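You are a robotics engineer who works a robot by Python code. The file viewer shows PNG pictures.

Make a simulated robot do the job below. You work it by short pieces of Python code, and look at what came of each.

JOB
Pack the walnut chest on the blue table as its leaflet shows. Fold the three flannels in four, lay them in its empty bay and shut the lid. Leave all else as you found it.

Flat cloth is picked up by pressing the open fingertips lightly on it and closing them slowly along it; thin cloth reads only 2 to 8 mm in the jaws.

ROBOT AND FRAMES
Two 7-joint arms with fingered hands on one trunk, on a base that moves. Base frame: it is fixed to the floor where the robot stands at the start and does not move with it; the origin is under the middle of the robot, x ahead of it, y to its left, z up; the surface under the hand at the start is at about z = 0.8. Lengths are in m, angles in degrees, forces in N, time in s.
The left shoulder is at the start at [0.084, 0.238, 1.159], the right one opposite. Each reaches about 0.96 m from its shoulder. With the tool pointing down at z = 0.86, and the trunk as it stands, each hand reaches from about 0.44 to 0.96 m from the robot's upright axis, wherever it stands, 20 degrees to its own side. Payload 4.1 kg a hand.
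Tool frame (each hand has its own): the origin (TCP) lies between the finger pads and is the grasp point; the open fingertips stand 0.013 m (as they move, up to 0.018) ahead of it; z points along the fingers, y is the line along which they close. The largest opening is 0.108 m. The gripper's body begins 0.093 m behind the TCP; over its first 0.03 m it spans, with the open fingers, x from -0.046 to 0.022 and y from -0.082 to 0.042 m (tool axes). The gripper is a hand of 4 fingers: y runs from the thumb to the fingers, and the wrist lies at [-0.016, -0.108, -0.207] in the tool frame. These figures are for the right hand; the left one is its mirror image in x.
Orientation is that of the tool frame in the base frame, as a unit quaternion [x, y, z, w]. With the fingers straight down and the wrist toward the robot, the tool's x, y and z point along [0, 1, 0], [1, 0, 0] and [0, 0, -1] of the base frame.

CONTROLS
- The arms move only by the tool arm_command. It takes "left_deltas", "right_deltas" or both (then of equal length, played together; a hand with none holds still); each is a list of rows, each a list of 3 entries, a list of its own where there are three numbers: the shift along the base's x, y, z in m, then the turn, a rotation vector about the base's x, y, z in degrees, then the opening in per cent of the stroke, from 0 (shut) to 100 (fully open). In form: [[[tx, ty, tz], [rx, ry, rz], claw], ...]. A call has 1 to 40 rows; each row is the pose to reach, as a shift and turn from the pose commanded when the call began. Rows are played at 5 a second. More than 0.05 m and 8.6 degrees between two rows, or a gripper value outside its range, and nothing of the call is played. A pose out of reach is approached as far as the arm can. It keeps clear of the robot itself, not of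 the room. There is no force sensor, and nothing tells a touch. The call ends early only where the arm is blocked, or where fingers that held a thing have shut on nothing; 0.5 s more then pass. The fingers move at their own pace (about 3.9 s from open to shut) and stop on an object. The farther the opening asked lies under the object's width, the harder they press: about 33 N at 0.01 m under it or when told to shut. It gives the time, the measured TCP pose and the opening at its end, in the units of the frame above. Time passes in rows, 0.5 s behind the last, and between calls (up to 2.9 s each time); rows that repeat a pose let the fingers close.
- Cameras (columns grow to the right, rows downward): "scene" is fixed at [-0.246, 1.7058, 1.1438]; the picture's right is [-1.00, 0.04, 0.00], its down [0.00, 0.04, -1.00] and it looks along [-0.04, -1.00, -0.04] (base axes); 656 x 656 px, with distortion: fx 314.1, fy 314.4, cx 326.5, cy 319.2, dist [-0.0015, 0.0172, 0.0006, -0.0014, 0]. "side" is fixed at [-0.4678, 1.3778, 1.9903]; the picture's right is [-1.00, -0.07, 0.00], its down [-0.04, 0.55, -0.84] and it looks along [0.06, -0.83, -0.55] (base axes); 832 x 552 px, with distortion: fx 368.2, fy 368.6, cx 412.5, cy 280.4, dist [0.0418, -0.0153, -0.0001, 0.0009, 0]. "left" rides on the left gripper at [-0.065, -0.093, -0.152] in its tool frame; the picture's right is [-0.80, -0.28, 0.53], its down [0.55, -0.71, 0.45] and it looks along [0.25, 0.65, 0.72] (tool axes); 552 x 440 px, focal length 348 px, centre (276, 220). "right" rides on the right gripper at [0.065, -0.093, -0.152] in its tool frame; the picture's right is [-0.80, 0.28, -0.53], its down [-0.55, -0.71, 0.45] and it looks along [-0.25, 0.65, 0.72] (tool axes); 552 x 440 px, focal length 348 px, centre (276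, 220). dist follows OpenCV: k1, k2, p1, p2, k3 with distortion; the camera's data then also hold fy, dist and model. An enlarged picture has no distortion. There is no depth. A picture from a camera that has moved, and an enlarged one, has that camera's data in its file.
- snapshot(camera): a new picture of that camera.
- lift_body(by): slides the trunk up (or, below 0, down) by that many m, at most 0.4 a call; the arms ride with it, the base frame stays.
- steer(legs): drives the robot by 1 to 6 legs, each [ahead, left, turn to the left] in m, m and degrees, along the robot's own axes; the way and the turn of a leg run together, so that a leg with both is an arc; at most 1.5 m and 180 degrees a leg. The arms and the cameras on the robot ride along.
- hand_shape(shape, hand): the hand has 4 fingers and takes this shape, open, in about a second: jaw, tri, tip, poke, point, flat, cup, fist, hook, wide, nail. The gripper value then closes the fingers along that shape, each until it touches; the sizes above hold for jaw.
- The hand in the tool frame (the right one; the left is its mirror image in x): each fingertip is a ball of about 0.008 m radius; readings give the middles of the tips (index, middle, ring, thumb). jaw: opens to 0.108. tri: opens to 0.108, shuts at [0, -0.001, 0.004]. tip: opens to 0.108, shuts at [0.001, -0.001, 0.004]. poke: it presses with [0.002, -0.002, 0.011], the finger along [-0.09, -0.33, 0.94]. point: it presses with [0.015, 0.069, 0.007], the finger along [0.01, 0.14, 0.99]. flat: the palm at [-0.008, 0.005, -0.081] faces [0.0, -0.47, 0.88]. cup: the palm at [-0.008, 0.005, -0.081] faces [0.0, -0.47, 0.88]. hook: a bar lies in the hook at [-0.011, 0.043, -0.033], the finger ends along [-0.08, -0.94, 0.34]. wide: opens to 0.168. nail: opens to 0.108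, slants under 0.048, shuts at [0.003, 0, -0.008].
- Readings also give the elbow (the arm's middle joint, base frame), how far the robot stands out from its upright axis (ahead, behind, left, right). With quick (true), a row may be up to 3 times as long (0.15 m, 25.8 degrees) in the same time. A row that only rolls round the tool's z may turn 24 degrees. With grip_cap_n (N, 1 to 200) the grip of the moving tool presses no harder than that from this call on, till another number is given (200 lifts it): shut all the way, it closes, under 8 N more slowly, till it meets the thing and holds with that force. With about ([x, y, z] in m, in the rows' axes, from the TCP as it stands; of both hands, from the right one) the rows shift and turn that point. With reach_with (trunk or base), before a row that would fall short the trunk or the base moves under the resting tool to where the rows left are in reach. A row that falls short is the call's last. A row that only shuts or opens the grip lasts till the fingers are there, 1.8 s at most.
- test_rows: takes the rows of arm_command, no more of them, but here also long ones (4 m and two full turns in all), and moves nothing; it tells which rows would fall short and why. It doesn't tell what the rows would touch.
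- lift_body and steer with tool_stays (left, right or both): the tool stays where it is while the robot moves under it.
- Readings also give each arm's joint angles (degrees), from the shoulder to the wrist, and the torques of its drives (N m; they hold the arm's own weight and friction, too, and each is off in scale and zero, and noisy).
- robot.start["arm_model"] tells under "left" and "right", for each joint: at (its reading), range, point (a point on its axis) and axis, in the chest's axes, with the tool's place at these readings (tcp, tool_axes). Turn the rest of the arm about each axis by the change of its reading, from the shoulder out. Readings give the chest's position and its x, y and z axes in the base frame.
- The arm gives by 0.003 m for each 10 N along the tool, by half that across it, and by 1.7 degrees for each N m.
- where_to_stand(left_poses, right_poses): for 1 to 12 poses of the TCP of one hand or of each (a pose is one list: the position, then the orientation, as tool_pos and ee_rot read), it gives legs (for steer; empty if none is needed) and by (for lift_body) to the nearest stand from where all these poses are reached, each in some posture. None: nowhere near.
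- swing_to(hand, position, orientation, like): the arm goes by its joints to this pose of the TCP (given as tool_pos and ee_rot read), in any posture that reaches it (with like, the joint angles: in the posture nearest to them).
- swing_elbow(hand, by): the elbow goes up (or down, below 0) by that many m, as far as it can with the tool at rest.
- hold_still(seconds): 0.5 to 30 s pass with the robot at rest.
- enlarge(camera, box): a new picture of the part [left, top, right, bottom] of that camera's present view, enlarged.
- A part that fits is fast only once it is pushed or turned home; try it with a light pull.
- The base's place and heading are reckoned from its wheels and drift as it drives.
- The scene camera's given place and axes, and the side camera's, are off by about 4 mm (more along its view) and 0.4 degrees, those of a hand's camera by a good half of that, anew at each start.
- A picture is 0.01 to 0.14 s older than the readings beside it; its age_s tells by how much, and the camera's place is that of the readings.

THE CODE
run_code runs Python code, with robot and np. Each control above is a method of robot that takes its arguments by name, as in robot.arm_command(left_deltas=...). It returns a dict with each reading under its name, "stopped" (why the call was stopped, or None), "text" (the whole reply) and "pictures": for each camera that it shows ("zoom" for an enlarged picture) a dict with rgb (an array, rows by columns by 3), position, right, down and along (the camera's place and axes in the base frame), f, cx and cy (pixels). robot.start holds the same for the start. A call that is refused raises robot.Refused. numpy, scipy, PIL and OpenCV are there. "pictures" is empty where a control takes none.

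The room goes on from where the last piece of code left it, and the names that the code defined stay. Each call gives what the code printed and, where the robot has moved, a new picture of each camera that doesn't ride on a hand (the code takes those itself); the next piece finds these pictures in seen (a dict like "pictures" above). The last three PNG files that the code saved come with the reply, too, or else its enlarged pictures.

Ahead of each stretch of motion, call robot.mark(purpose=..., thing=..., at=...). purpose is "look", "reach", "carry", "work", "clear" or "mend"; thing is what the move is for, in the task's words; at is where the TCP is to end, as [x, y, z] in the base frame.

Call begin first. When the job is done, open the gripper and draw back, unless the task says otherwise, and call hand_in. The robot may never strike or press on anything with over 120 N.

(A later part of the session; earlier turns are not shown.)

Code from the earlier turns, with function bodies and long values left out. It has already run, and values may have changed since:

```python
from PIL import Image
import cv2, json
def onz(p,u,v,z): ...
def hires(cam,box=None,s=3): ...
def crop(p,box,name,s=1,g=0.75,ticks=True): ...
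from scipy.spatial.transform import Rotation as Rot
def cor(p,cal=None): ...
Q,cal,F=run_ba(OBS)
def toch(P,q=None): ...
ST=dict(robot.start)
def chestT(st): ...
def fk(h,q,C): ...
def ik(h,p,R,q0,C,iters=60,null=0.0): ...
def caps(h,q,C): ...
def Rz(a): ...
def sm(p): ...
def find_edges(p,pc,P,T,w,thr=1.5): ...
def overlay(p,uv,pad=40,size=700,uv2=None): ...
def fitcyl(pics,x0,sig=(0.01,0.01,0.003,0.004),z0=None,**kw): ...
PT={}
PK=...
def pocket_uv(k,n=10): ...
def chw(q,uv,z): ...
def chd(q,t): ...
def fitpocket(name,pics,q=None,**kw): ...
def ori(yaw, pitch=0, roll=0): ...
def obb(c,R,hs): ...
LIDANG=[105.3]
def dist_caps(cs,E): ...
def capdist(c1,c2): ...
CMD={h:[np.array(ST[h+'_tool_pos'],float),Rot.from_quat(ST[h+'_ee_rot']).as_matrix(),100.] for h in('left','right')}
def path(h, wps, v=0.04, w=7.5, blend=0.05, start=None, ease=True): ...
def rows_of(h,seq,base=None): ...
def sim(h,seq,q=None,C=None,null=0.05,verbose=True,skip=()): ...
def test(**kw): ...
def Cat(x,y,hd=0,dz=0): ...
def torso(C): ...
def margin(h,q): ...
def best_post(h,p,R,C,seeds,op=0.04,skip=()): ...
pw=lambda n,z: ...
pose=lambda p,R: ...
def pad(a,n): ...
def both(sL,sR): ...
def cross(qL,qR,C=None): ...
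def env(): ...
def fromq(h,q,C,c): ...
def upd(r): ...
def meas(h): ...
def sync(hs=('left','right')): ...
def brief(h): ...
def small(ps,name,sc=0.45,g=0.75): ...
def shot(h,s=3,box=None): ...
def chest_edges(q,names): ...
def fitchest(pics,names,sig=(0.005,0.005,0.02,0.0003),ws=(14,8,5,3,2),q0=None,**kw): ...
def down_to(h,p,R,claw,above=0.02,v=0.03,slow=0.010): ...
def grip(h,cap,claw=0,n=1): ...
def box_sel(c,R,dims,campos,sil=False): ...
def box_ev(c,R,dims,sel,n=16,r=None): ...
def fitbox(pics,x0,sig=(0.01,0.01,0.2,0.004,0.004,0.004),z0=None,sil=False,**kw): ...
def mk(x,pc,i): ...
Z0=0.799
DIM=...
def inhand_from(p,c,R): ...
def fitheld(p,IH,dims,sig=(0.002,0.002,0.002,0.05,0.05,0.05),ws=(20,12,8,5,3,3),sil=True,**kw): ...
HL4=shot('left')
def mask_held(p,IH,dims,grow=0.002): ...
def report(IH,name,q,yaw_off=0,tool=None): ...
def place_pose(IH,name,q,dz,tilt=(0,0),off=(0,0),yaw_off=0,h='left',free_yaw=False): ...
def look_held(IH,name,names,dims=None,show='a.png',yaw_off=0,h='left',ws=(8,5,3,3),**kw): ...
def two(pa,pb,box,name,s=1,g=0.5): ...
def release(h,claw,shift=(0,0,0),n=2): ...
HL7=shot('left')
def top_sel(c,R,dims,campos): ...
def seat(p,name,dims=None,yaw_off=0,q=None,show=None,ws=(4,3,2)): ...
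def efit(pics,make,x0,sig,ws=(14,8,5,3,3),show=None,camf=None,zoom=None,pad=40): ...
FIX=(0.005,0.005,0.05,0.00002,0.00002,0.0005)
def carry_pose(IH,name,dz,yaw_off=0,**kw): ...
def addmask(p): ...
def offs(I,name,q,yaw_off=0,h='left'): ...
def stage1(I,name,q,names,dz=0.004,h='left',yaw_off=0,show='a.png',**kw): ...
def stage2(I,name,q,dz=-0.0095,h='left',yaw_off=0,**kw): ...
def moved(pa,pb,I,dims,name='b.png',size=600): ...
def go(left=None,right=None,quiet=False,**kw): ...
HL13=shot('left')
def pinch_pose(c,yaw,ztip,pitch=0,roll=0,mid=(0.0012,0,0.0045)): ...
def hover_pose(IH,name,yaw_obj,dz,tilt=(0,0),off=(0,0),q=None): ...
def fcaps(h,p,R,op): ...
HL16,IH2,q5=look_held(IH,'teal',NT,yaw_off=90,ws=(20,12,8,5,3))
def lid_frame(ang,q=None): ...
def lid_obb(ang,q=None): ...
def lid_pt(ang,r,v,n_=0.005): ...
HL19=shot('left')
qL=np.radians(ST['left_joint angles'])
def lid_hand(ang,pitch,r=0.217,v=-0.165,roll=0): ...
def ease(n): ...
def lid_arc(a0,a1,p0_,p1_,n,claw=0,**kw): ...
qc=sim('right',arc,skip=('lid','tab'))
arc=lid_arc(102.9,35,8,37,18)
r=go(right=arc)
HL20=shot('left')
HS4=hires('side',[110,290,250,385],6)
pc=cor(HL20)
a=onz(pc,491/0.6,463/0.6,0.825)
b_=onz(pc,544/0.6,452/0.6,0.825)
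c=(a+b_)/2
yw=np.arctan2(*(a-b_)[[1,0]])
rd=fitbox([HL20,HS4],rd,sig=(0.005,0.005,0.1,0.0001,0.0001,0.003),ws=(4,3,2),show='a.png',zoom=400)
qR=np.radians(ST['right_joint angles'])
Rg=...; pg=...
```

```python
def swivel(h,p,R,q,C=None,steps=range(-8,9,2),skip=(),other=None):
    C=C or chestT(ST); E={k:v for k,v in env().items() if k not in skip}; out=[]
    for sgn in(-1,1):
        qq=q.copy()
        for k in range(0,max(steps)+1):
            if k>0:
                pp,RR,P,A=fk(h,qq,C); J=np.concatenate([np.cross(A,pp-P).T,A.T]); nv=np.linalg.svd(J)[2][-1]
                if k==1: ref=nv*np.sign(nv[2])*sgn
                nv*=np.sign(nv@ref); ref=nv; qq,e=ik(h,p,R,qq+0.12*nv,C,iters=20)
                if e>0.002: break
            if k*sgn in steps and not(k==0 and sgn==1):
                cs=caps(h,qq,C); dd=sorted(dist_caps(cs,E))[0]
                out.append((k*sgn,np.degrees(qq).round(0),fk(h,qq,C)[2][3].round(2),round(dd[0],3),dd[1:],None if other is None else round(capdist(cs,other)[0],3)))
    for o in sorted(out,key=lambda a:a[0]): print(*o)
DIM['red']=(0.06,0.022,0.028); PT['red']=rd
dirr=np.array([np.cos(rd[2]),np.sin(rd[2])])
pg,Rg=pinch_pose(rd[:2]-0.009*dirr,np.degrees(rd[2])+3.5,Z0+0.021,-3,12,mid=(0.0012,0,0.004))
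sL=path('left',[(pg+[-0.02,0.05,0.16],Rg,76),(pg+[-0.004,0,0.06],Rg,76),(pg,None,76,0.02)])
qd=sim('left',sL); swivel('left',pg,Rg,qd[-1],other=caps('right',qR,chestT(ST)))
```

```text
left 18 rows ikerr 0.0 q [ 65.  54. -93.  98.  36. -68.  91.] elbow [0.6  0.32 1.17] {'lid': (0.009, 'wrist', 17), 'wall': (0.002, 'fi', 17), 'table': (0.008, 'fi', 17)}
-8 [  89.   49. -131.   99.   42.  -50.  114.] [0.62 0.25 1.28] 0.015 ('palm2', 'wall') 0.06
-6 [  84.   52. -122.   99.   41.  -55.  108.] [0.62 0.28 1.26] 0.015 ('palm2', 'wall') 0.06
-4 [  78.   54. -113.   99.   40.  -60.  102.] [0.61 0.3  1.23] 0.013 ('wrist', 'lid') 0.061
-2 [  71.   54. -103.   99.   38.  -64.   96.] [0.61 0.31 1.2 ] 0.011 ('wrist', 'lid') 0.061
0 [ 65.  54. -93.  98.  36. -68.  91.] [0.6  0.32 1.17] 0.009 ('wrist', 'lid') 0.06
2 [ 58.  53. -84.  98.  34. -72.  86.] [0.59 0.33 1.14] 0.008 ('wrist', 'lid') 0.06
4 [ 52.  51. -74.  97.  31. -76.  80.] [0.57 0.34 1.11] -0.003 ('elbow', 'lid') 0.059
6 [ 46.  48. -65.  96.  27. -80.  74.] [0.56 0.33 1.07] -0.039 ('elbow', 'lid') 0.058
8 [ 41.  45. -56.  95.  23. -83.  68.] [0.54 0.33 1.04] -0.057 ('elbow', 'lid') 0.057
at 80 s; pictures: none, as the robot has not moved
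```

```python
sR=lid_arc(35,27,37,38,6); LIDANG[0]=27
sL=path('left',[(pg+[-0.03,0.06,0.17],ori(-15,-3,10),76),(pg+[-0.006,0,0.055],Rg,76,0.03)])
sL,sR=both(sL,sR); qd=sim('left',sL); qe=sim('right',sR,skip=('lid','tab')); print(cross(qd,qe))
r=robot.test_rows(left_deltas=rows_of('left',sL),right_deltas=rows_of('right',sR)); print(r['text'].split('\n')[0]); assert 'every row' in r['text']
robot.mark(purpose='reach',thing='red block',at=pg.tolist())
r=go(sL,sR); print(ST['left_fingertips'])
HL21=shot('left')
rd2=fitbox([HL21],list(rd[:3])+list(DIM['red']),sig=FIX,sil=True,ws=(14,8,5,3))
sync(('left',)); qd=sim('left',path('left',[(pg,None,76,0.02)]))
def views(sbox,cbox,name='b.png',hh=520):
    ims=[]
    for cam,box,g in(('side',sbox,0.7),('scene',cbox,0.6)):
        if box is None: continue
        a=robot.enlarge(camera=cam,box=box)['pictures']['zoom']['rgb']; a=cv2.resize(a,(int(a.shape[1]*hh/a.shape[0]),hh)); ims.append(((a/255.)**g*255).astype(np.uint8))
    Image.fromarray(np.concatenate(ims,1)).save(name)
views([115,265,215,350],[45,290,165,390]); small([HL21],'a.png',0.4)
```

```text
left 15 rows ikerr 0.0 q [ 70.  58. -93. 105.  41. -72.  91.] elbow [0.6  0.34 1.21] {'lid': (0.035, 'th', 13), 'wall': (0.008, 'fi', 14)}
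right 15 rows ikerr 0.0 q [ 132.  -16. -108.  114. -134.   95.  -21.] elbow [ 0.4  -0.05  1.39] {}
(np.float64(0.07145337518055683), 'upper', 'fore1', 14)
every row is in reach
left t 83.9 pos [0.8181 0.0623 0.8792] err mm [-0.9 -0.   0.5] deg [ 0.   -0.08 -0.35] open 0.0837 q [  78.   59. -104.  107.   42.  -67.   96.] elb [0.604, 0.324, 1.248] trunk 1.232
right t 83.9 pos [0.5261 0.0363 0.9813] err mm [-0.  -0.5  1.9] deg [-0.12 -0.63  0.09] open 0.0076 q [ 101.   -4.  -96.  120. -158.  116.  -53.] elb [0.47, -0.192, 1.27] trunk 1.232
[[-0.0003, 0.0479, 0.0042], [0.009, -0.0041, -0.0513], [0.0272, -0.0079, -0.0598], [0.0049, -0.0479, 0.0028]]
xy [0.8319 0.0623] yaw -7.01 dims [0.06  0.022 0.028] {'n': 92, 'med': 0.08, 'inl': 1.0}
left 5 rows ikerr 0.0 q [ 68.  55. -98.  99.  37. -66.  94.] elbow [0.6  0.32 1.19] {'lid': (0.025, 'wrist', 4), 'wall': (0.003, 'fi', 4), 'table': (0.008, 'fi', 4)}
at 84 s; pictures: scene, side, b.png, a.png
```

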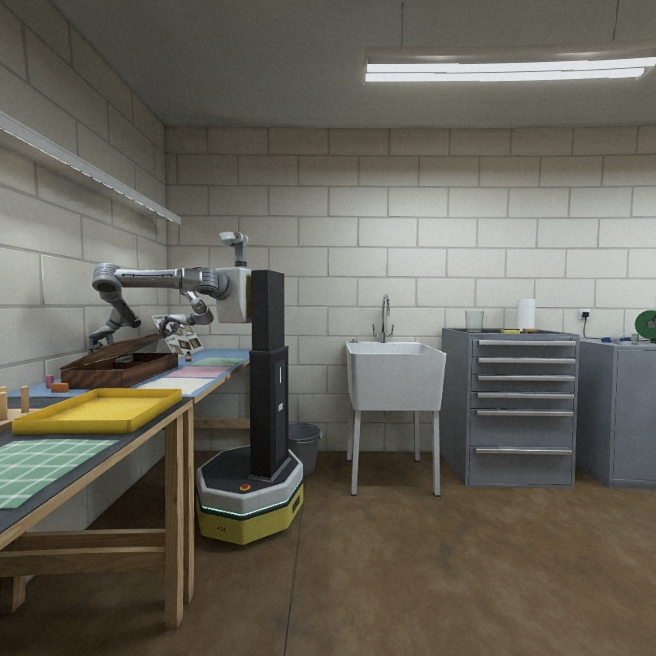

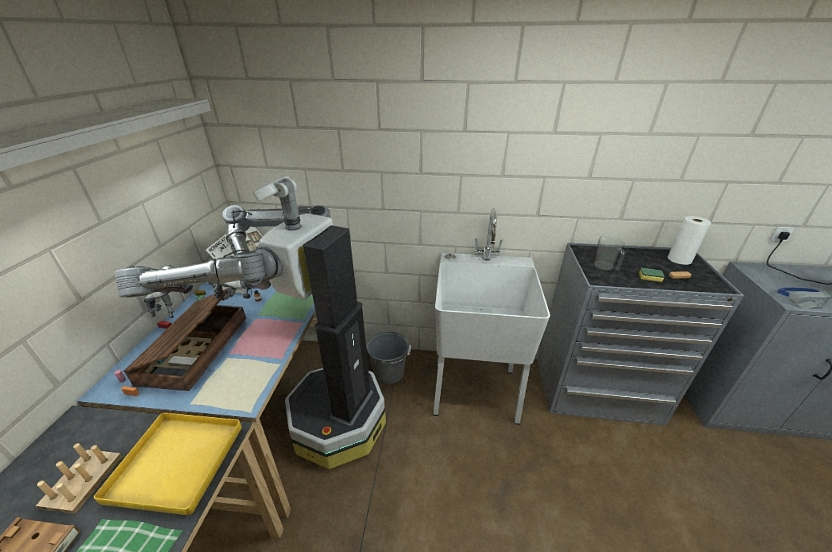

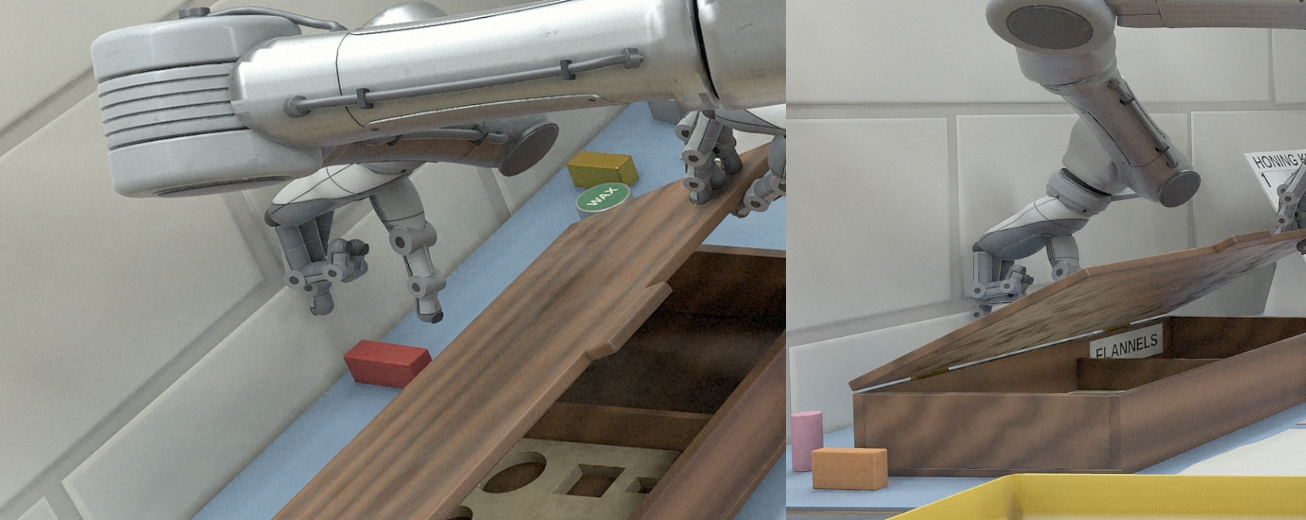

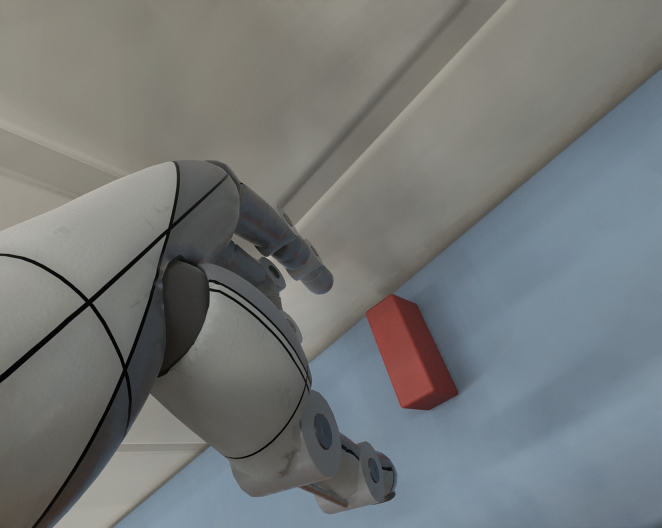

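```python
pg,Rg=pinch_pose(rd2[:2]-0.008*dirr,np.degrees(rd2[2])+3.3,Z0+0.0212,-3,12,mid=(0.0015,0,0.0035))
r=go(down_to('left',pg,Rg,76,v=0.02),quiet=True); assert not r['stopped']
brief('left')
r=grip('left',10); print(ST['left_fingertips'])
HL22=shot('left')
rd3=fitbox([HL22],[*(rd2[:2]-0.010*dirr),rd2[2],*DIM['red']],sig=FIX,sil=True,ws=(25,14,8,5,3),show='a.png')
IH=inhand_from(HL22,np.r_[rd3[:2],Z0],Rz(rd3[2])); print(IH[0])
```

```text
left t 85.6 pos [0.823  0.0602 0.8227] err mm [-1.  -0.8 -0.6] deg [ 0.01 -0.13  0.44] open 0.0816 q [  73.   55. -105.  100.   38.  -64.   99.] elb [0.607, 0.309, 1.211] trunk 1.233
left t 87.5 pos [0.8244 0.0608 0.8233] err mm [ 0.4 -0.2 -0. ] deg [-0.07 -0.05  0.45] open 0.0561 q [  73.   55. -105.  100.   38.  -64.   99.] elb [0.607, 0.309, 1.212] trunk 1.233
[[0.0008, 0.0303, 0.0045], [0.0085, -0.0042, -0.0559], [0.0265, -0.0082, -0.065], [0.0039, -0.0394, 0.0031]]
xy [0.82   0.0624] yaw -6.8 dims [0.06  0.022 0.028] {'n': 50, 'med': 0.05, 'inl': 1.0}
[-0.00365791 -0.00320299  0.02426049]
at 87 s; pictures: scene, side, a.png
```

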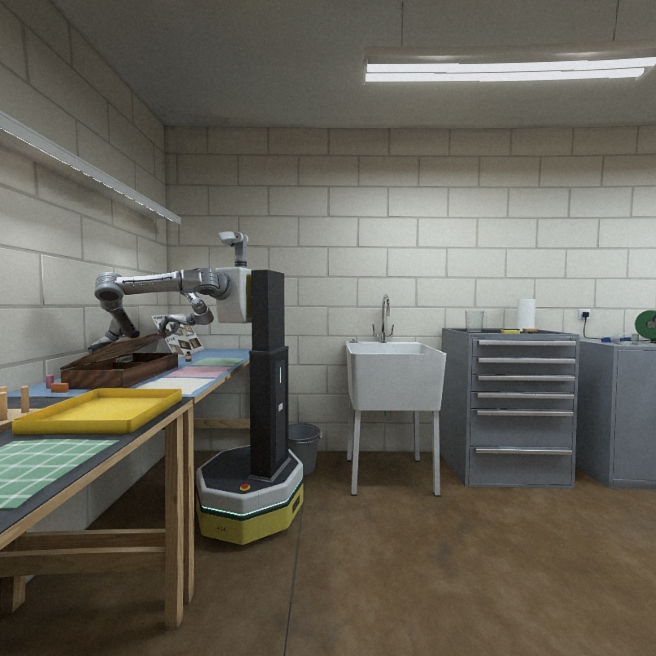

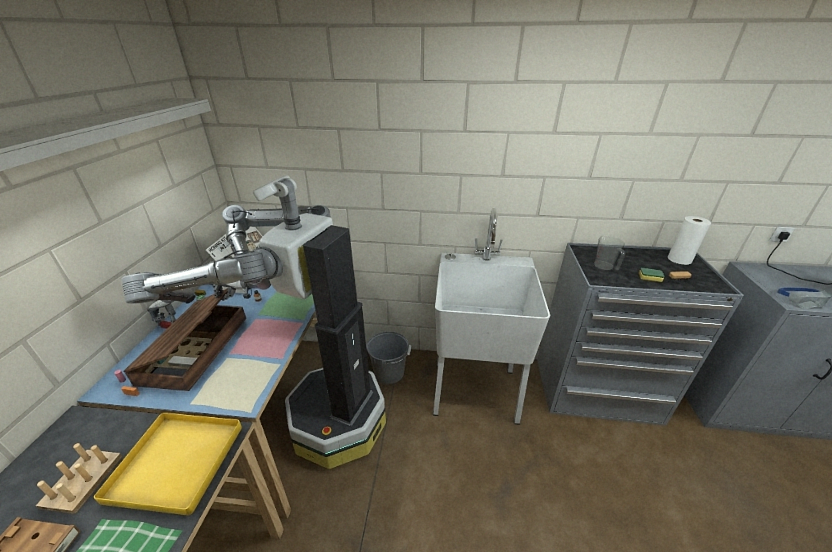

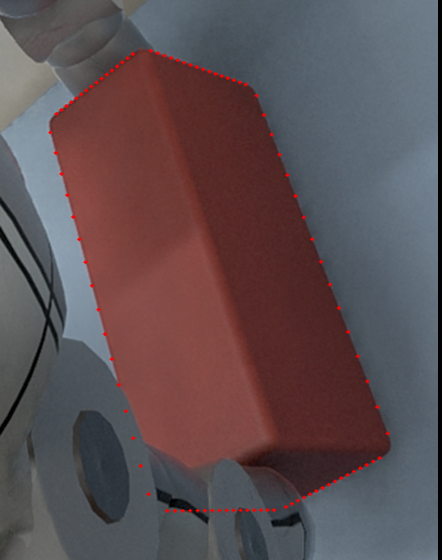

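```python
pt,Rt=hover_pose(IH,'red',-90,0.025,tilt=(-5,-4),off=(-0.003,-0.004))
sync(('left',)); p0=CMD['left'][0]
robot.mark(purpose='carry',thing='red block',at=[0.67,0.35,1.185])
sL=path('left',[(p0+[-0.003,0,0.03],None,None,0.015),(p0+[-0.02,0.02,0.12],None,None,0.03),([0.67,0.35,1.185],Rt,None,0.035)])
qd=sim('left',sL); qR=np.radians(ST['right_joint angles']); print(cross(qd,[qR]*len(qd)),min(margin('left',q) for q in qd))
r=go(sL); assert not r['stopped'] and ST['left_opening']>0.05
arc=lid_arc(27,102,38,8,19); qc=sim('right',arc,skip=('lid','tab')); qL=np.radians(ST['left_joint angles']); print(cross([qL]*len(qc),qc))
cl=caps('left',qL,chestT(ST)); print(min(min(dist_caps(cl,dict(zip('ab',lid_obb(a))))) for a in range(27,104,5)))
robot.mark(purpose='work',thing='lid, opened again',at=arc[-1][0].tolist())
r=go(right=arc); LIDANG[0]=102.9; print(ST['right_fingertips'])
small([shot('right',2)],'a.png',0.5)
```

```text
left 19 rows ikerr 0.0 q [ 94. 122. -82. 118. 128. -66. -61.] elbow [0.3  0.55 1.37] {'lid': (0.029, 'wrist', 0), 'wall': (0.007, 'fi', 0), 'table': (0.014, 'fi', 0)}
(np.float64(0.07475044515872753), 'upper', 'wrist', 0) 10.842399538830778
left t 91.8 pos [0.67   0.3504 1.1851] err mm [0.  0.4 0.1] deg [-0.14 -0.46 -0.08] open 0.0546 q [111. 122. -95. 119. 124. -69. -59.] elb [0.301, 0.558, 1.345] trunk 1.232
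right 19 rows ikerr 0.0001 q [ 115.   10.  -96.   65. -102.   55. -106.] elbow [ 0.45 -0.24  1.39] {}
(np.float64(0.082328572741735), 'upper', 'wrist', 2)
(np.float64(0.14658975100643867), 'palm2', 'a')
right t 96.1 pos [0.768  0.0241 1.0916] err mm [ 0.2 -1.   2.2] deg [0.04 0.54 0.1 ] open 0.0067 q [ 108.   11.  -85.   67. -112.   64. -108.] elb [0.462, -0.267, 1.357] trunk 1.233
[[0.0078, 0.0081, 0.005], [-0.0103, 0.008, 0.0048], [-0.0271, 0.009, 0.0013], [0.0002, -0.0138, 0.003]]
at 96 s; pictures: scene, side, a.png
```

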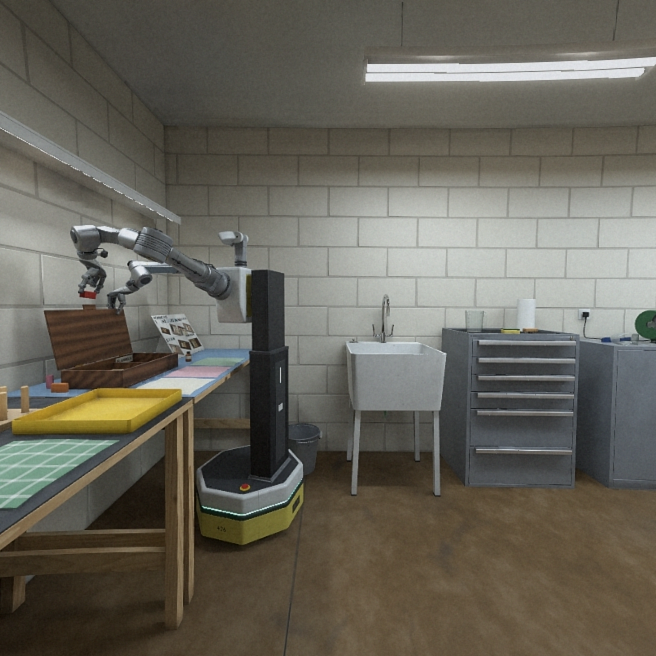

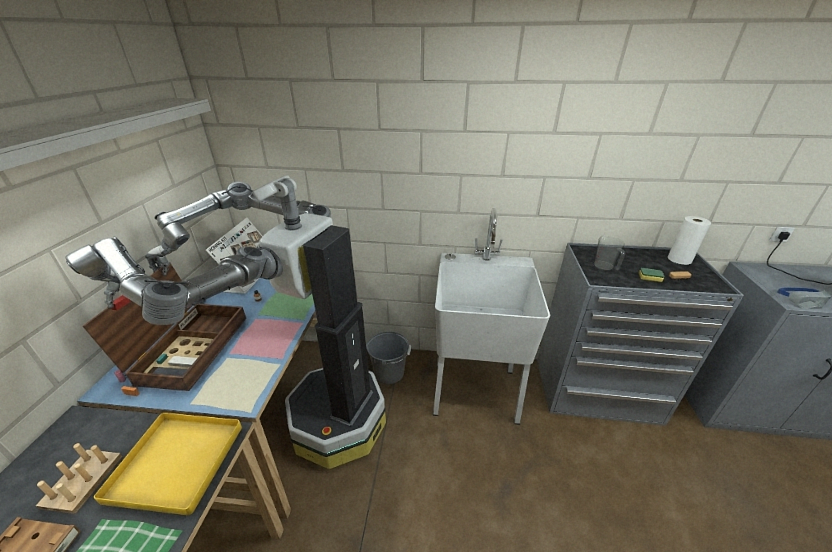

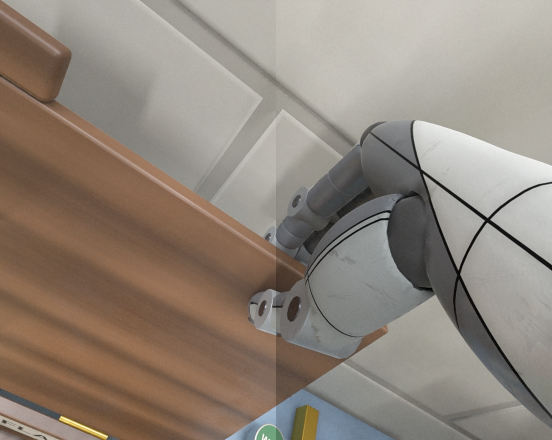

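```python
p0,R0,_=CMD['right']
robot.mark(purpose='clear',thing='lid',at=[0.60,-0.45,1.30])
sR=release('right',30,(0,0,0),4); sR+=path('right',[(p0+[0.006,0,0.06],None,36,0.02),(p0+[-0.02,-0.10,0.12],None,50),([0.60,-0.45,1.30],ori(-20,15),70)],start=sR[-1])
qe=sim('right',sR,skip=('lid',)); r=go(right=sR); assert not r['stopped']
robot.mark(purpose='carry',thing='red block',at=(pt-[0,0,0.028]).tolist())
sync(('left',))
sL=path('left',[(pt+[-0.03,-0.015,0.10],Rt,None,0.035),(pt,Rt,None,0.02)]); qd=sim('left',sL)
r=go(sL,grip_cap_n=4); print(ST['left_fingertips'])
NR=['red','bottle','pink','wax','brass','grey']
HL23,IH2,q5=look_held(IH,'red',NR,yaw_off=90,ws=(25,14,8,5,3))
```

```text
right 23 rows ikerr 0.0 q [ 115.   81.  -87.  103.  -99.   64. -128.] elbow [ 0.16 -0.58  1.44] {}
right t 102.2 pos [ 0.6    -0.4508  1.3008] err mm [ 0.  -0.8  0.8] deg [ 0.07  0.3  -0.12] open 0.0751 q [ 110.   81.  -79.  103. -101.   68. -128.] elb [0.165, -0.587, 1.426] trunk 1.232
left 14 rows ikerr 0.0 q [ 62. 102. -99. 113. 125. -21. -83.] elbow [0.41 0.53 1.32] {'back': (0.022, 'th', 13), 'leftw': (0.034, 'th', 13), 'lid': (0.023, 'fr', 13)}
left t 105.5 pos [0.688  0.3549 0.8667] err mm [-0.2  0.5 -0.4] deg [ 0.1  -0.   -0.13] open 0.0597 q [  81.  102. -120.  113.  131.  -19.  -88.] elb [0.422, 0.519, 1.338] trunk 1.232
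[[-0.0014, 0.032, 0.0035], [0.0083, -0.0043, -0.0593], [0.027, -0.0056, -0.0685], [0.0041, -0.0408, 0.0035]]
held shift mm [-0.1 -0.9  0.4] deg [-0.42  0.46  0.56] {'n': 75, 'med': 0.1, 'inl': 1.0}
chest [0.6059 0.1976] -2.78 zi 0.8187 {'n': 135, 'med': 0.2, 'inl': 1.0}
bottom centre off pocket (u,v) mm [-3.99 -2.17] above insert mm 24.0 yaw -0.64 tilt(u,v) [-5.44 -3.81]
at 105 s; pictures: scene, side, a.png
```

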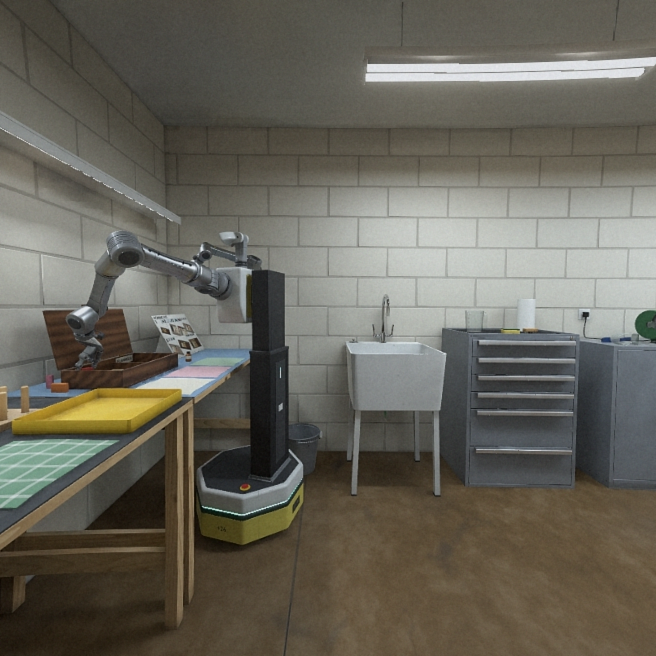

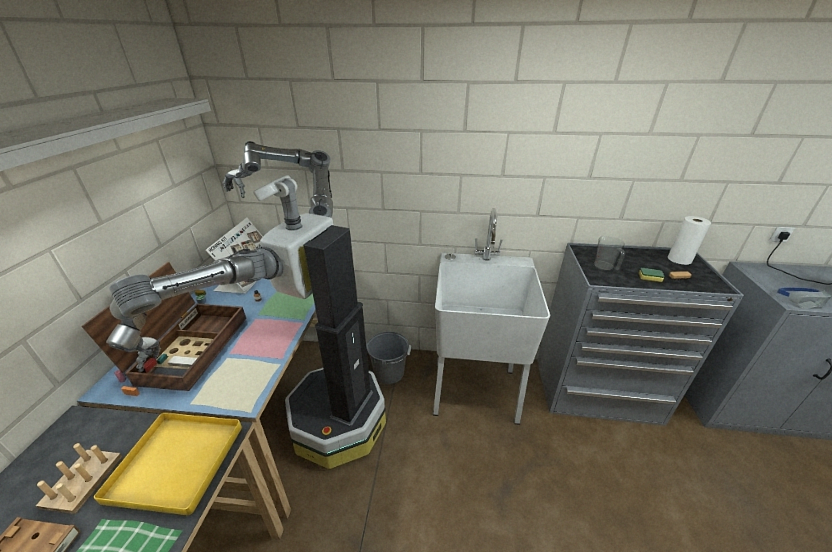

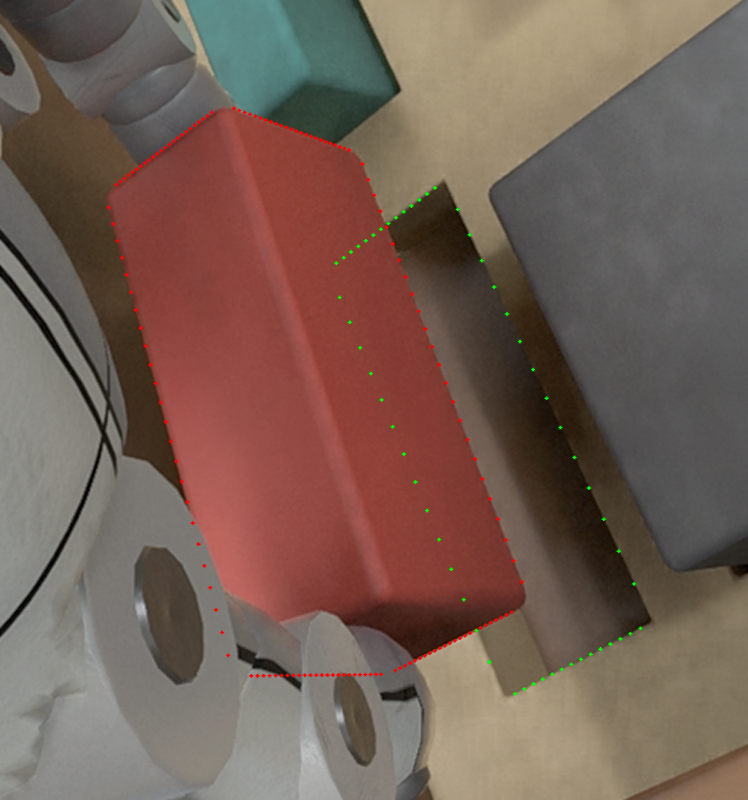

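```python
HL24,IH3,q6=stage1(IH2,'red',q5,NR,dz=0.0055,yaw_off=90,tilt=(-5,-4),off=(0.0003,0.0),show=None)
o_=offs(IH3,'red',q6,90); assert np.abs(o_[0]).max()<1.5 and abs(o_[2])<2
r=stage2(IH3,'red',q6,dz=-0.0045,yaw_off=90,tilt=(-4.5,-3.5),off=(0.0002,0.0001))
HL25=shot('left'); moved(HL24,HL25,IH3,DIM['red'],size=500); report(IH3,'red',q6,90); print(ST['left_fingertips'])
```

```text
held shift mm [0.2 0.2 0.3] deg [ 0.83 -0.56 -0.24] {'n': 72, 'med': 0.08, 'inl': 1.0}
chest [0.6057 0.1975] -2.75 zi 0.8187 {'n': 128, 'med': 0.15, 'inl': 1.0}
bottom centre off pocket (u,v) mm [0.24 0.28] above insert mm 6.2 yaw 0.86 tilt(u,v) [-4.61 -4.57]
left t 108.5 pos [0.6925 0.3571 0.8385] err mm [ 0.2 -0.1 -0. ] deg [-0.13  0.06 -0.25] open 0.0594 q [  72.   98. -112.  108.  142.  -19.  -99.] elb [0.44, 0.513, 1.32] trunk 1.232
bottom centre off pocket (u,v) mm [ 0.46 -0.05] above insert mm -4.5 yaw -0.12 tilt(u,v) [-4.46 -3.35]
[[-0.0014, 0.032, 0.0035], [0.0083, -0.0043, -0.0593], [0.027, -0.0056, -0.0685], [0.0041, -0.0408, 0.0035]]
at 108 s; pictures: scene, side, b.png
```

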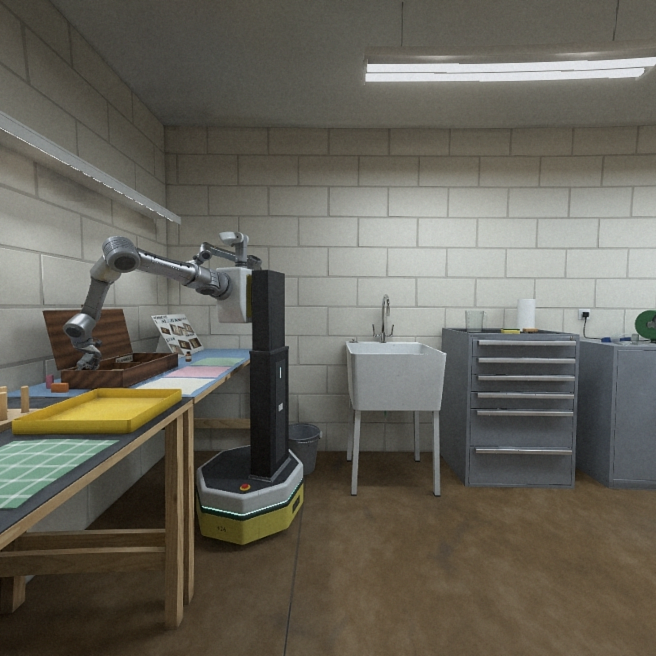

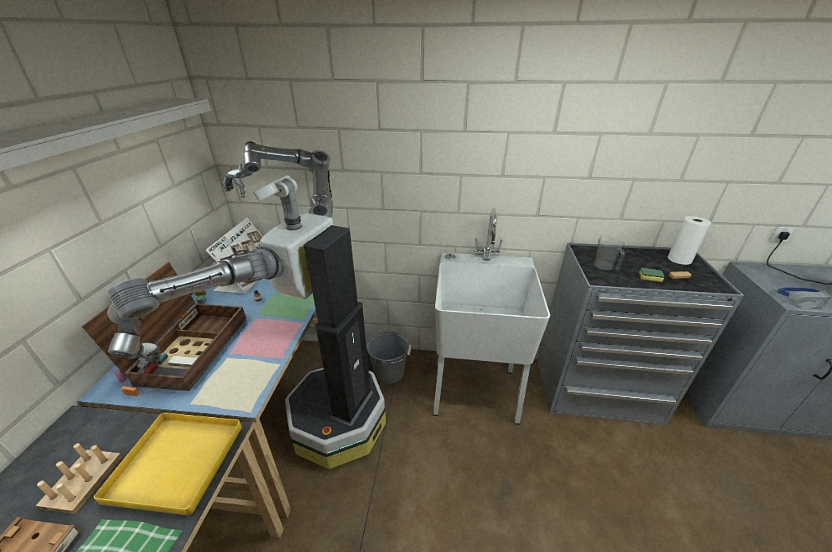

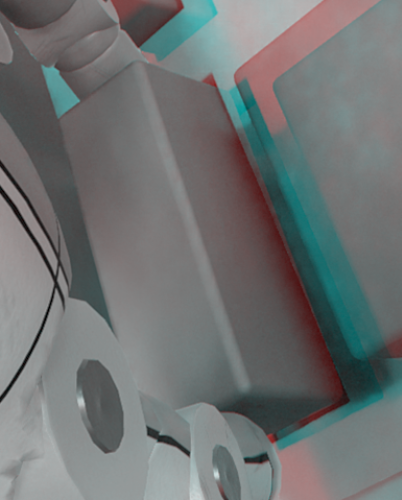

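```python
p0,R0,_=CMD['left']
robot.mark(purpose='clear',thing='red block',at=(p0+[-0.04,0.0,0.11]).tolist())
s=[(p0+np.array(d),R0,58.5) for d in[(0,0.0006,-0.0008),(0,0.0016,0.0005),(-0.0005,0.0022,0.005),(-0.0015,0.0016,0.012),(-0.003,0.0005,0.021)]]
s+=path('left',[(p0+[-0.012,-0.002,0.05],None,58,0.018),(p0+[-0.04,0.0,0.11],None,55,0.03)],start=s[-1])[1:]
r=go(s)
HL26=shot('left'); q7=fitchest([HL26],NR[1:],sig=(0.003,0.003,0.01,0.001),ws=(8,5,3,2))
HSx=hires('side',[130,330,215,385],6)
x=seat([HL26],'red',yaw_off=90,q=q7); x=seat([HL26],'teal',yaw_off=90,q=q7)
crop(HL26,[600,500,1656,1320],'a.png',0.6)
def fcaps(h,p,R,op):
    sx=1 if h=='right' else -1; T=lambda x,y,z:p+R@np.array([sx*x,y,z]); w=op/2+0.008
    pip=np.interp(w,[0.008,0.037,0.045,0.061],[0.035,0.046,0.047,0.049]); ip=-np.interp(w,[0.008,0.03,0.045,0.061],[0.024,0.039,0.051,0.055]); mc=-np.interp(w,[0.008,0.03,0.045,0.061],[0.036,0.046,0.052,0.046])
    d=dict(fi=(T(0.003,w,0.004),T(0.008,pip,-0.04),0.009),fi2=(T(0.008,pip,-0.04),T(0.012,0.033,-0.082),0.0105),th=(T(-0.003,-w,0.002),T(-0.003,ip,-0.022),0.0095),th2=(T(-0.003,ip,-0.022),T(-0.003,mc,-0.058),0.012),th3=(T(-0.003,mc,-0.065),T(-0.003,-0.038,-0.10),0.018))
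    if ST[h+'_shape']=='jaw': d.update(fm=(T(-0.01,w,0.004),T(-0.008,min(0.069,w+0.027),-0.04),0.009),fr=(T(-0.028,w,0),T(-0.03,min(0.062,w+0.02),-0.04),0.009))
    else: d.update(fm=(T(-0.01,0.035,-0.034),T(-0.01,0.0,-0.036),0.009),fr=(T(-0.03,0.03,-0.036),T(-0.028,0.0,-0.042),0.0095))
    return d
EXTRA={'orange':obb([0.7117,0.4599,0.816],Rz(np.radians(-5.7)),[0.029,0.007,0.017])}
_env1=env
def env(): E=_env1(); E.update(EXTRA); return E
def evalpose(h,p,R,op,q0,C=None,skip=()):
    C=C or chestT(ST); q,e=ik(h,np.array(p),R,q0,C,iters=80,null=0.1)
    cs=caps(h,q,C); cs.update(fcaps(h,p,R,op)); E={k:v for k,v in env().items() if k not in skip}
    d=sorted(x for x in dist_caps(cs,E) if not(x[2]=='table' and x[1] in('fi','th','fm','fr')))
    P=fk(h,q,C)[2]; return round(e,3),round(margin(h,q)),round(np.linalg.norm(P[5]-P[1]),3),[(round(float(a),3),b,c) for a,b,c in d[:2]],q
qn=np.radians(ST['left_joint angles']); pk=PT['pink']
for yaw,pitch,roll in[(0,0,-35),(0,0,-50),(-20,0,-35),(-20,10,-35),(-40,10,-30),(-40,0,-40),(-60,10,-20),(-60,15,-15),(-75,15,-10)]:
    p,R=pinch_pose(pk,yaw,0.838,pitch,roll); print(yaw,pitch,roll,evalpose('left',p,R,0.04,np.radians([60,80,-70,90,100,-50,0]))[:4])
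```

```text
left t 111.1 pos [0.6527 0.3566 0.9484] err mm [ 0.4 -0.6 -0.1] deg [-0.01  0.06 -0.24] open 0.0613 q [  85.  116. -113.  124.  120.  -30.  -76.] elb [0.338, 0.548, 1.356] trunk 1.233
chest [0.6059 0.1979] -2.87 zi 0.8185 {'n': 155, 'med': 0.13, 'inl': 1.0}
red seat off mm [ 0.6  0.7 -1. ] deg [-0.1  0.5 -0. ] {'n': 41, 'med': 0.05, 'inl': 1.0}
teal seat off mm [-0.2  0.5  2.6] deg [-0.4 -2.6 -0. ] {'n': 43, 'med': 0.21, 'inl': 1.0}
0 0 -35 (np.float64(0.0), 48, np.float64(0.613), [(-0.005, 'th2', 'lid'), (-0.001, 'th3', 'lid')])
0 0 -50 (np.float64(0.0), 48, np.float64(0.65), [(0.004, 'th2', 'lid'), (0.01, 'th2', 'leftw')])
-20 0 -35 (np.float64(0.0), 46, np.float64(0.667), [(0.011, 'th2', 'lid'), (0.015, 'th3', 'lid')])
-20 10 -35 (np.float64(0.0), 47, np.float64(0.647), [(0.007, 'th2', 'lid'), (0.011, 'th3', 'lid')])
-40 10 -30 (np.float64(0.0), 46, np.float64(0.687), [(0.02, 'th2', 'lid'), (0.024, 'th3', 'lid')])
-40 0 -40 (np.float64(0.003), 17, np.float64(0.728), [(0.021, 'palm2', 'wall'), (0.027, 'th2', 'lid')])
-60 10 -20 (np.float64(0.0), 35, np.float64(0.704), [(0.028, 'palm1', 'lid'), (0.03, 'th2', 'lid')])
-60 15 -15 (np.float64(0.0), 41, np.float64(0.69), [(0.017, 'palm1', 'lid'), (0.028, 'th3', 'lid')])
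-75 15 -10 (np.float64(0.0), 29, np.float64(0.71), [(0.016, 'palm1', 'lid'), (0.031, 'fi2', 'lid')])
at 111 s; pictures: scene, side, a.png
```

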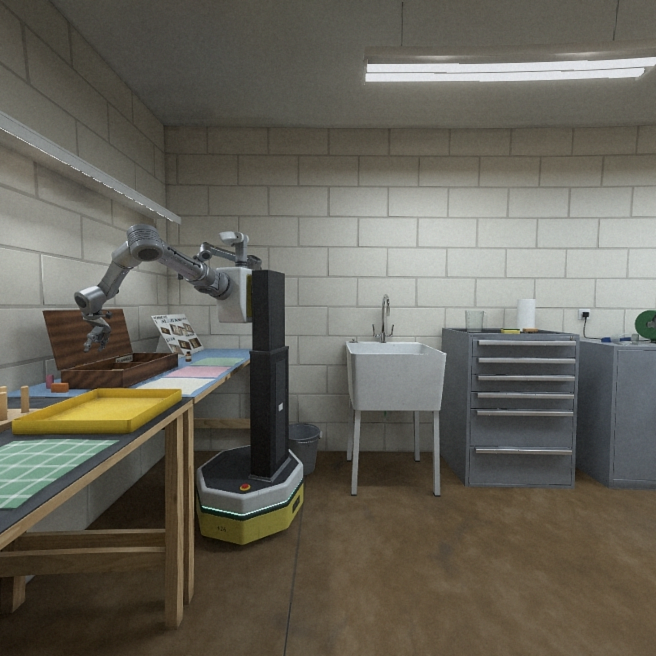

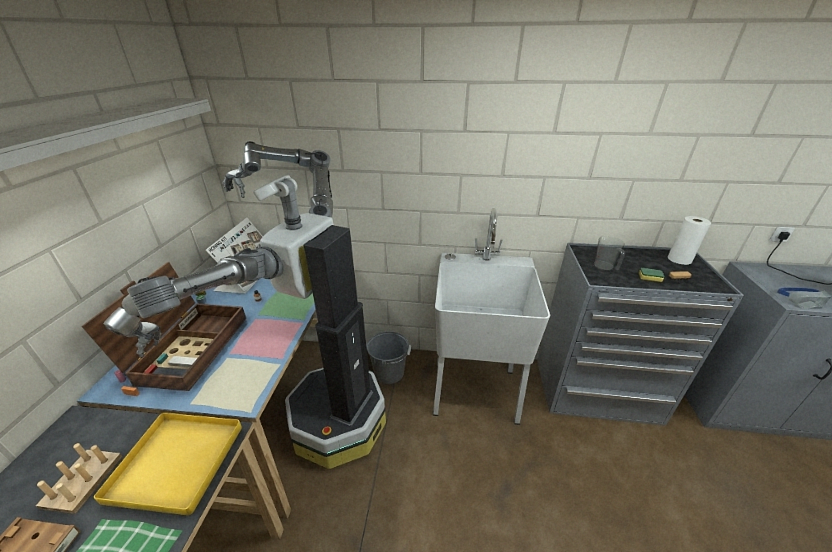

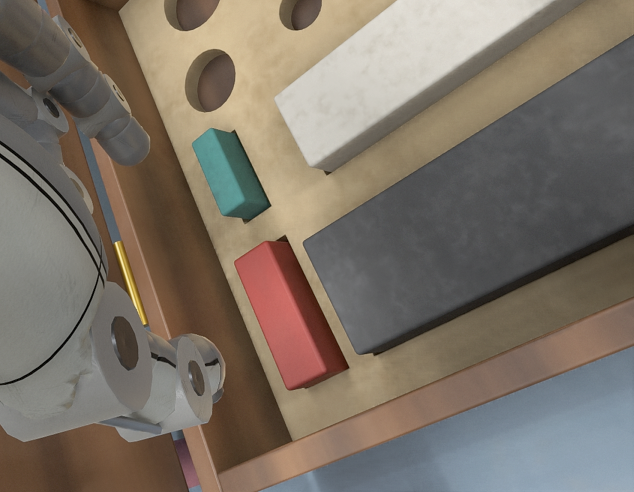

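```python
def pocket_depth(p,name,q):
    k=PK[name]; pc=cor(p); loc=toch(pc['position'],q)
    def make(x,pc,i):
        P,T=pocket_uv(k,14)
        if len(k)==4:
            far=((np.abs(T[:,0])>0.5)&((P[:,1]-k[1])*(loc[1]-P[:,1])<0))|((np.abs(T[:,1])>0.5)&((P[:,0]-k[0])*(loc[0]-P[:,0])<0))
        else: far=((P-k[:2])@(loc-k[:2]))<-0.3*k[2]*np.linalg.norm(loc-k[:2])
        return lambda y:(chw(q,P[far],y[0]),chd(q,T[far]))
    x,info,D=efit([p],make,[0.807],[0.003],ws=(8,5,3)); return round(x[0],4),info
print('teal',pocket_depth(HL16,'teal',Q),'red',pocket_depth(HL16,'red',Q),pocket_depth(HL4,'brass',Q),pocket_depth(HL4,'grey',Q),pocket_depth(HL26,'bottle',Q),pocket_depth(HL26,'pink',Q),pocket_depth(HL4,'orange',Q),pocket_depth(HL7,'white',Q))
def seat2(pics,name,yaw_off=0,q=None,show=None,ws=(8,5,3,2)):
    q=q or Q; dims=DIM[name]; c0=chw(q,PK[name][:2],q['zf'])[0]
    def pose_(y): return c0+Rz(q['yaw'])@y[:3],Rz(q['yaw'])@Rot.from_rotvec(y[3:]).as_matrix()@Rz(np.radians(yaw_off))
    def make(x,pc,i):
        c,R=pose_(x); sel=[e for e in box_sel(c,R,dims,pc['position'],sil=True) if e[0]==2 or e[4]==1]
        P,_=box_ev(c,R,dims,sel,n=20); keep=P[:,2]>q['zi']+0.003
        return lambda y:tuple(a[keep] for a in box_ev(*pose_(y),dims,sel,n=20))
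    x,info,D=efit(pics,make,np.zeros(6),(0.001,0.001,0.004,0.05,0.05,0.02),ws=ws,show=show,zoom=330)
    print(name,'seat off mm',(x[:3]*1000).round(1),'deg',np.degrees(x[3:]).round(1),info); return x
x=seat2([HL26,HL19,HSx],'teal',90,show='a.png'); x=seat2([HL26,HSx],'red',90);x=seat2([HL26,HL19,HL13],'white');x=seat2([HL26,HL7,HL13],'black')
```

```text
teal (np.float64(0.8083), {'n': 19, 'med': 0.38, 'inl': 0.84}) red (np.float64(0.8073), {'n': 7, 'med': 0.23, 'inl': 0.71}) (np.float64(0.8076), {'n': 24, 'med': 0.25, 'inl': 0.75}) (np.float64(0.8076), {'n': 13, 'med': 0.06, 'inl': 1.0}) (np.float64(0.8081), {'n': 15, 'med': 0.6, 'inl': 0.93}) (np.float64(0.8081), {'n': 9, 'med': 0.72, 'inl': 0.67}) (np.float64(0.8075), {'n': 18, 'med': 0.17, 'inl': 1.0}) (np.float64(0.8087), {'n': 26, 'med': 0.77, 'inl': 1.0})
teal seat off mm [-0.6  0.8  4. ] deg [-0.9 -0.5 -0.1] {'n': 103, 'med': 0.24, 'inl': 0.98}
red seat off mm [1.3 1.2 0.3] deg [ 1.2 -0.5  0.8] {'n': 97, 'med': 0.23, 'inl': 1.0}
white seat off mm [ 1.1 -0.4 -0.4] deg [-2.5 -0.5 -0.2] {'n': 94, 'med': 0.25, 'inl': 0.94}
black seat off mm [ 1.5  0.3 -0.2] deg [ 0.3 -0.8 -0.1] {'n': 102, 'med': 0.24, 'inl': 0.99}
at 111 s; pictures: a.png
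```

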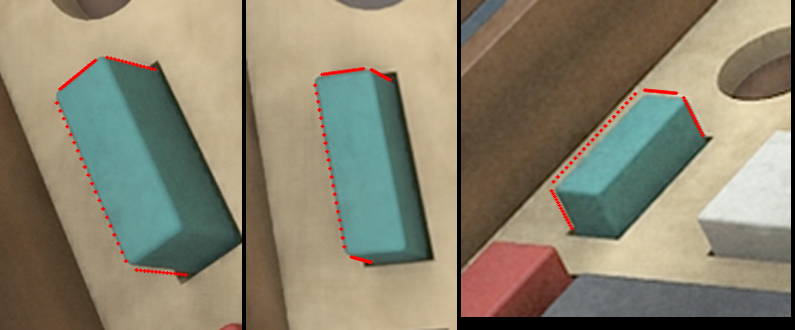

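```python
Q.update(zf=0.8078,cx=0.6057,cy=0.1977)
def cylm(c,R,dims,campos,bot=True,n=48,rf=0.001,h0=0.0):
    r,Hh=dims[:2]; loc=R.T@(campos-c); a0=np.arctan2(loc[1],loc[0]); da=np.arccos(min(1,r/np.hypot(loc[0],loc[1])));P=[];T=[]
    def arc(a,z,top):
        er=np.stack([np.cos(a),np.sin(a),0*a],1); v=loc-(er*r+[0,0,z]); vr=(v*er).sum(1); nr=np.abs(v[:,2]); nz=np.abs(vr); nn=np.hypot(nr,nz)
        pts=er*(r-rf+rf*nr/nn)[:,None]+np.outer(z+(1 if top else -1)*(-rf+rf*nz/nn),[0,0,1])
        P.append(c+pts@R.T);T.append(np.stack([-np.sin(a),np.cos(a),0*a],1)@R.T)
    arc(a0+np.pi+np.linspace(-1,1,n//2)*(np.pi-da)*0.95,Hh,True)
    if bot: arc(a0+np.linspace(-da,da,n//2)*0.95,h0,False)
    for s_ in(-1,1):
        a=a0+s_*da; z=np.linspace(h0+0.002,Hh-0.002,14)
        P.append(c+np.stack([np.full(14,r*np.cos(a)),np.full(14,r*np.sin(a)),z],1)@R.T);T.append(np.tile(R[:,2],(14,1)))
    return np.concatenate(P),np.concatenate(T)
def fitcyl(pics,x0,sig=(0.005,0.005,0.00002,0.002),**kw):
    def make(x,pc,i): return lambda y:cylm(np.array([y[0],y[1],Z0]),np.eye(3),y[2:4],pc['position'])
    x,info,D=efit(pics,make,x0,sig,**kw); print('xy',x[:2].round(4),'r,h',x[2:].round(4),info); return x
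DIM['pink']=(0.011,0.05)
pg,Rg=pinch_pose(pk,-35,0.837,7,-32); sync(('left',))
sL=path('left',[([0.66,0.47,0.965],ori(-55,0,-5),45),([0.735,0.50,0.915],ori(-38,5,-25),42,0.03),(pg+[-0.012,0.05,0.025],Rg,40,0.02)])
s2=path('left',[(pg,Rg,40,0.012)],start=sL[-1])
qd=sim('left',sL+s2)
r=robot.test_rows(left_deltas=rows_of('left',sL+s2)); print(r['text'].split('\n')[0])
```

```text
left 23 rows ikerr 0.0568 q [ 15.  65.  -6.  59. 116. -68. -36.] elbow [0.43 0.49 1.08] {'back': (0.024, 'th2', 22), 'leftw': (0.024, 'th2', 22), 'lid': (0.018, 'th2', 22), 'wall': (0.037, 'palm2', 22), 'table': (0.026, 'th', 22), 'orange': (0.022, 'th', 17)}
every row is in reach
at 111 s; pictures: scene, side
```

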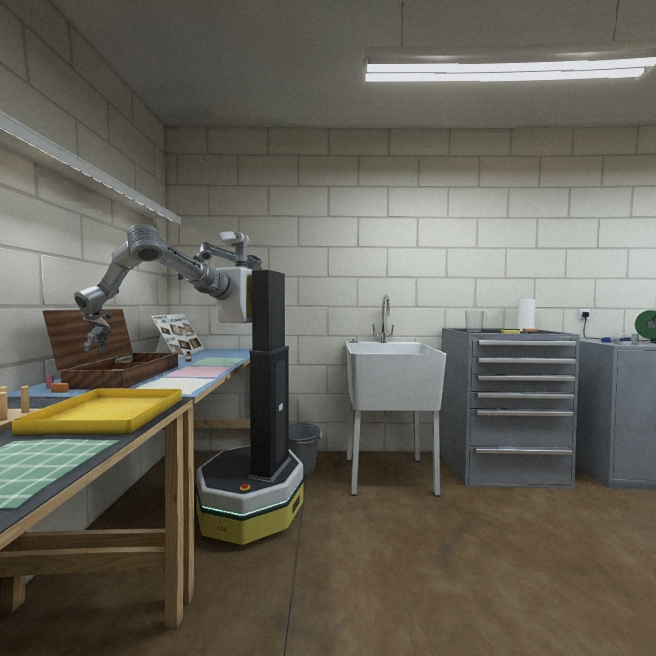

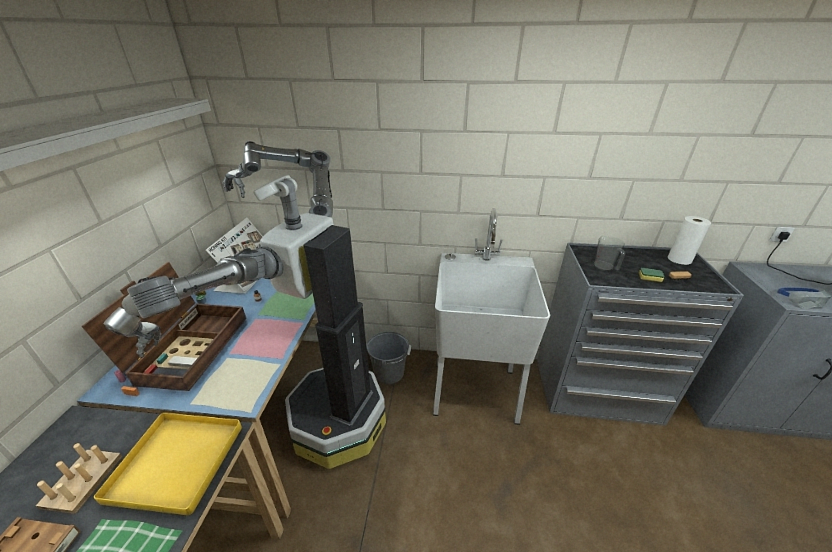

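```python
robot.mark(purpose='reach',thing='pink rod',at=pg.tolist())
r=go(sL); print(ST['left_fingertips'])
HL27=shot('left'); pk2=fitcyl([HL27],[pk[0],pk[1],0.011,0.05],ws=(30,18,10,5,3),show='a.png')
pg,Rg=pinch_pose(pk2,-35,0.837,7,-32,mid=(0.0012,-0.001,0.004)); sync(('left',)); s2=path('left',[(pg+[-0.003,0.015,0.008],Rg,38,0.015),(pg,Rg,38,0.008)]); qd=sim('left',s2)
views([90,320,180,400],[20,320,130,410])
```

```text
left t 117.9 pos [0.7851 0.4484 0.8656] err mm [-0.1  0.2 -0.8] deg [ 0.04  0.17 -0.03] open 0.0449 q [ 14.  71.  -9.  54. 125. -71. -42.] elb [0.43, 0.508, 1.12] trunk 1.233
[[-0.0001, 0.0297, 0.0041], [0.0086, -0.0044, -0.0513], [0.0272, -0.0079, -0.0597], [0.0019, -0.0304, 0.0031]]
xy [0.7962 0.3957] r,h [0.011  0.0513] {'n': 62, 'med': 0.08, 'inl': 1.0}
left 7 rows ikerr 0.0 q [ 14.  63.  -2.  60. 112. -69. -35.] elbow [0.43 0.49 1.08] {'back': (0.024, 'th2', 6), 'leftw': (0.024, 'th2', 6), 'lid': (0.017, 'th2', 6), 'wall': (0.037, 'palm2', 6), 'table': (0.026, 'th', 6), 'orange': (0.022, 'th', 1)}
at 118 s; pictures: scene, side, a.png, b.png
```

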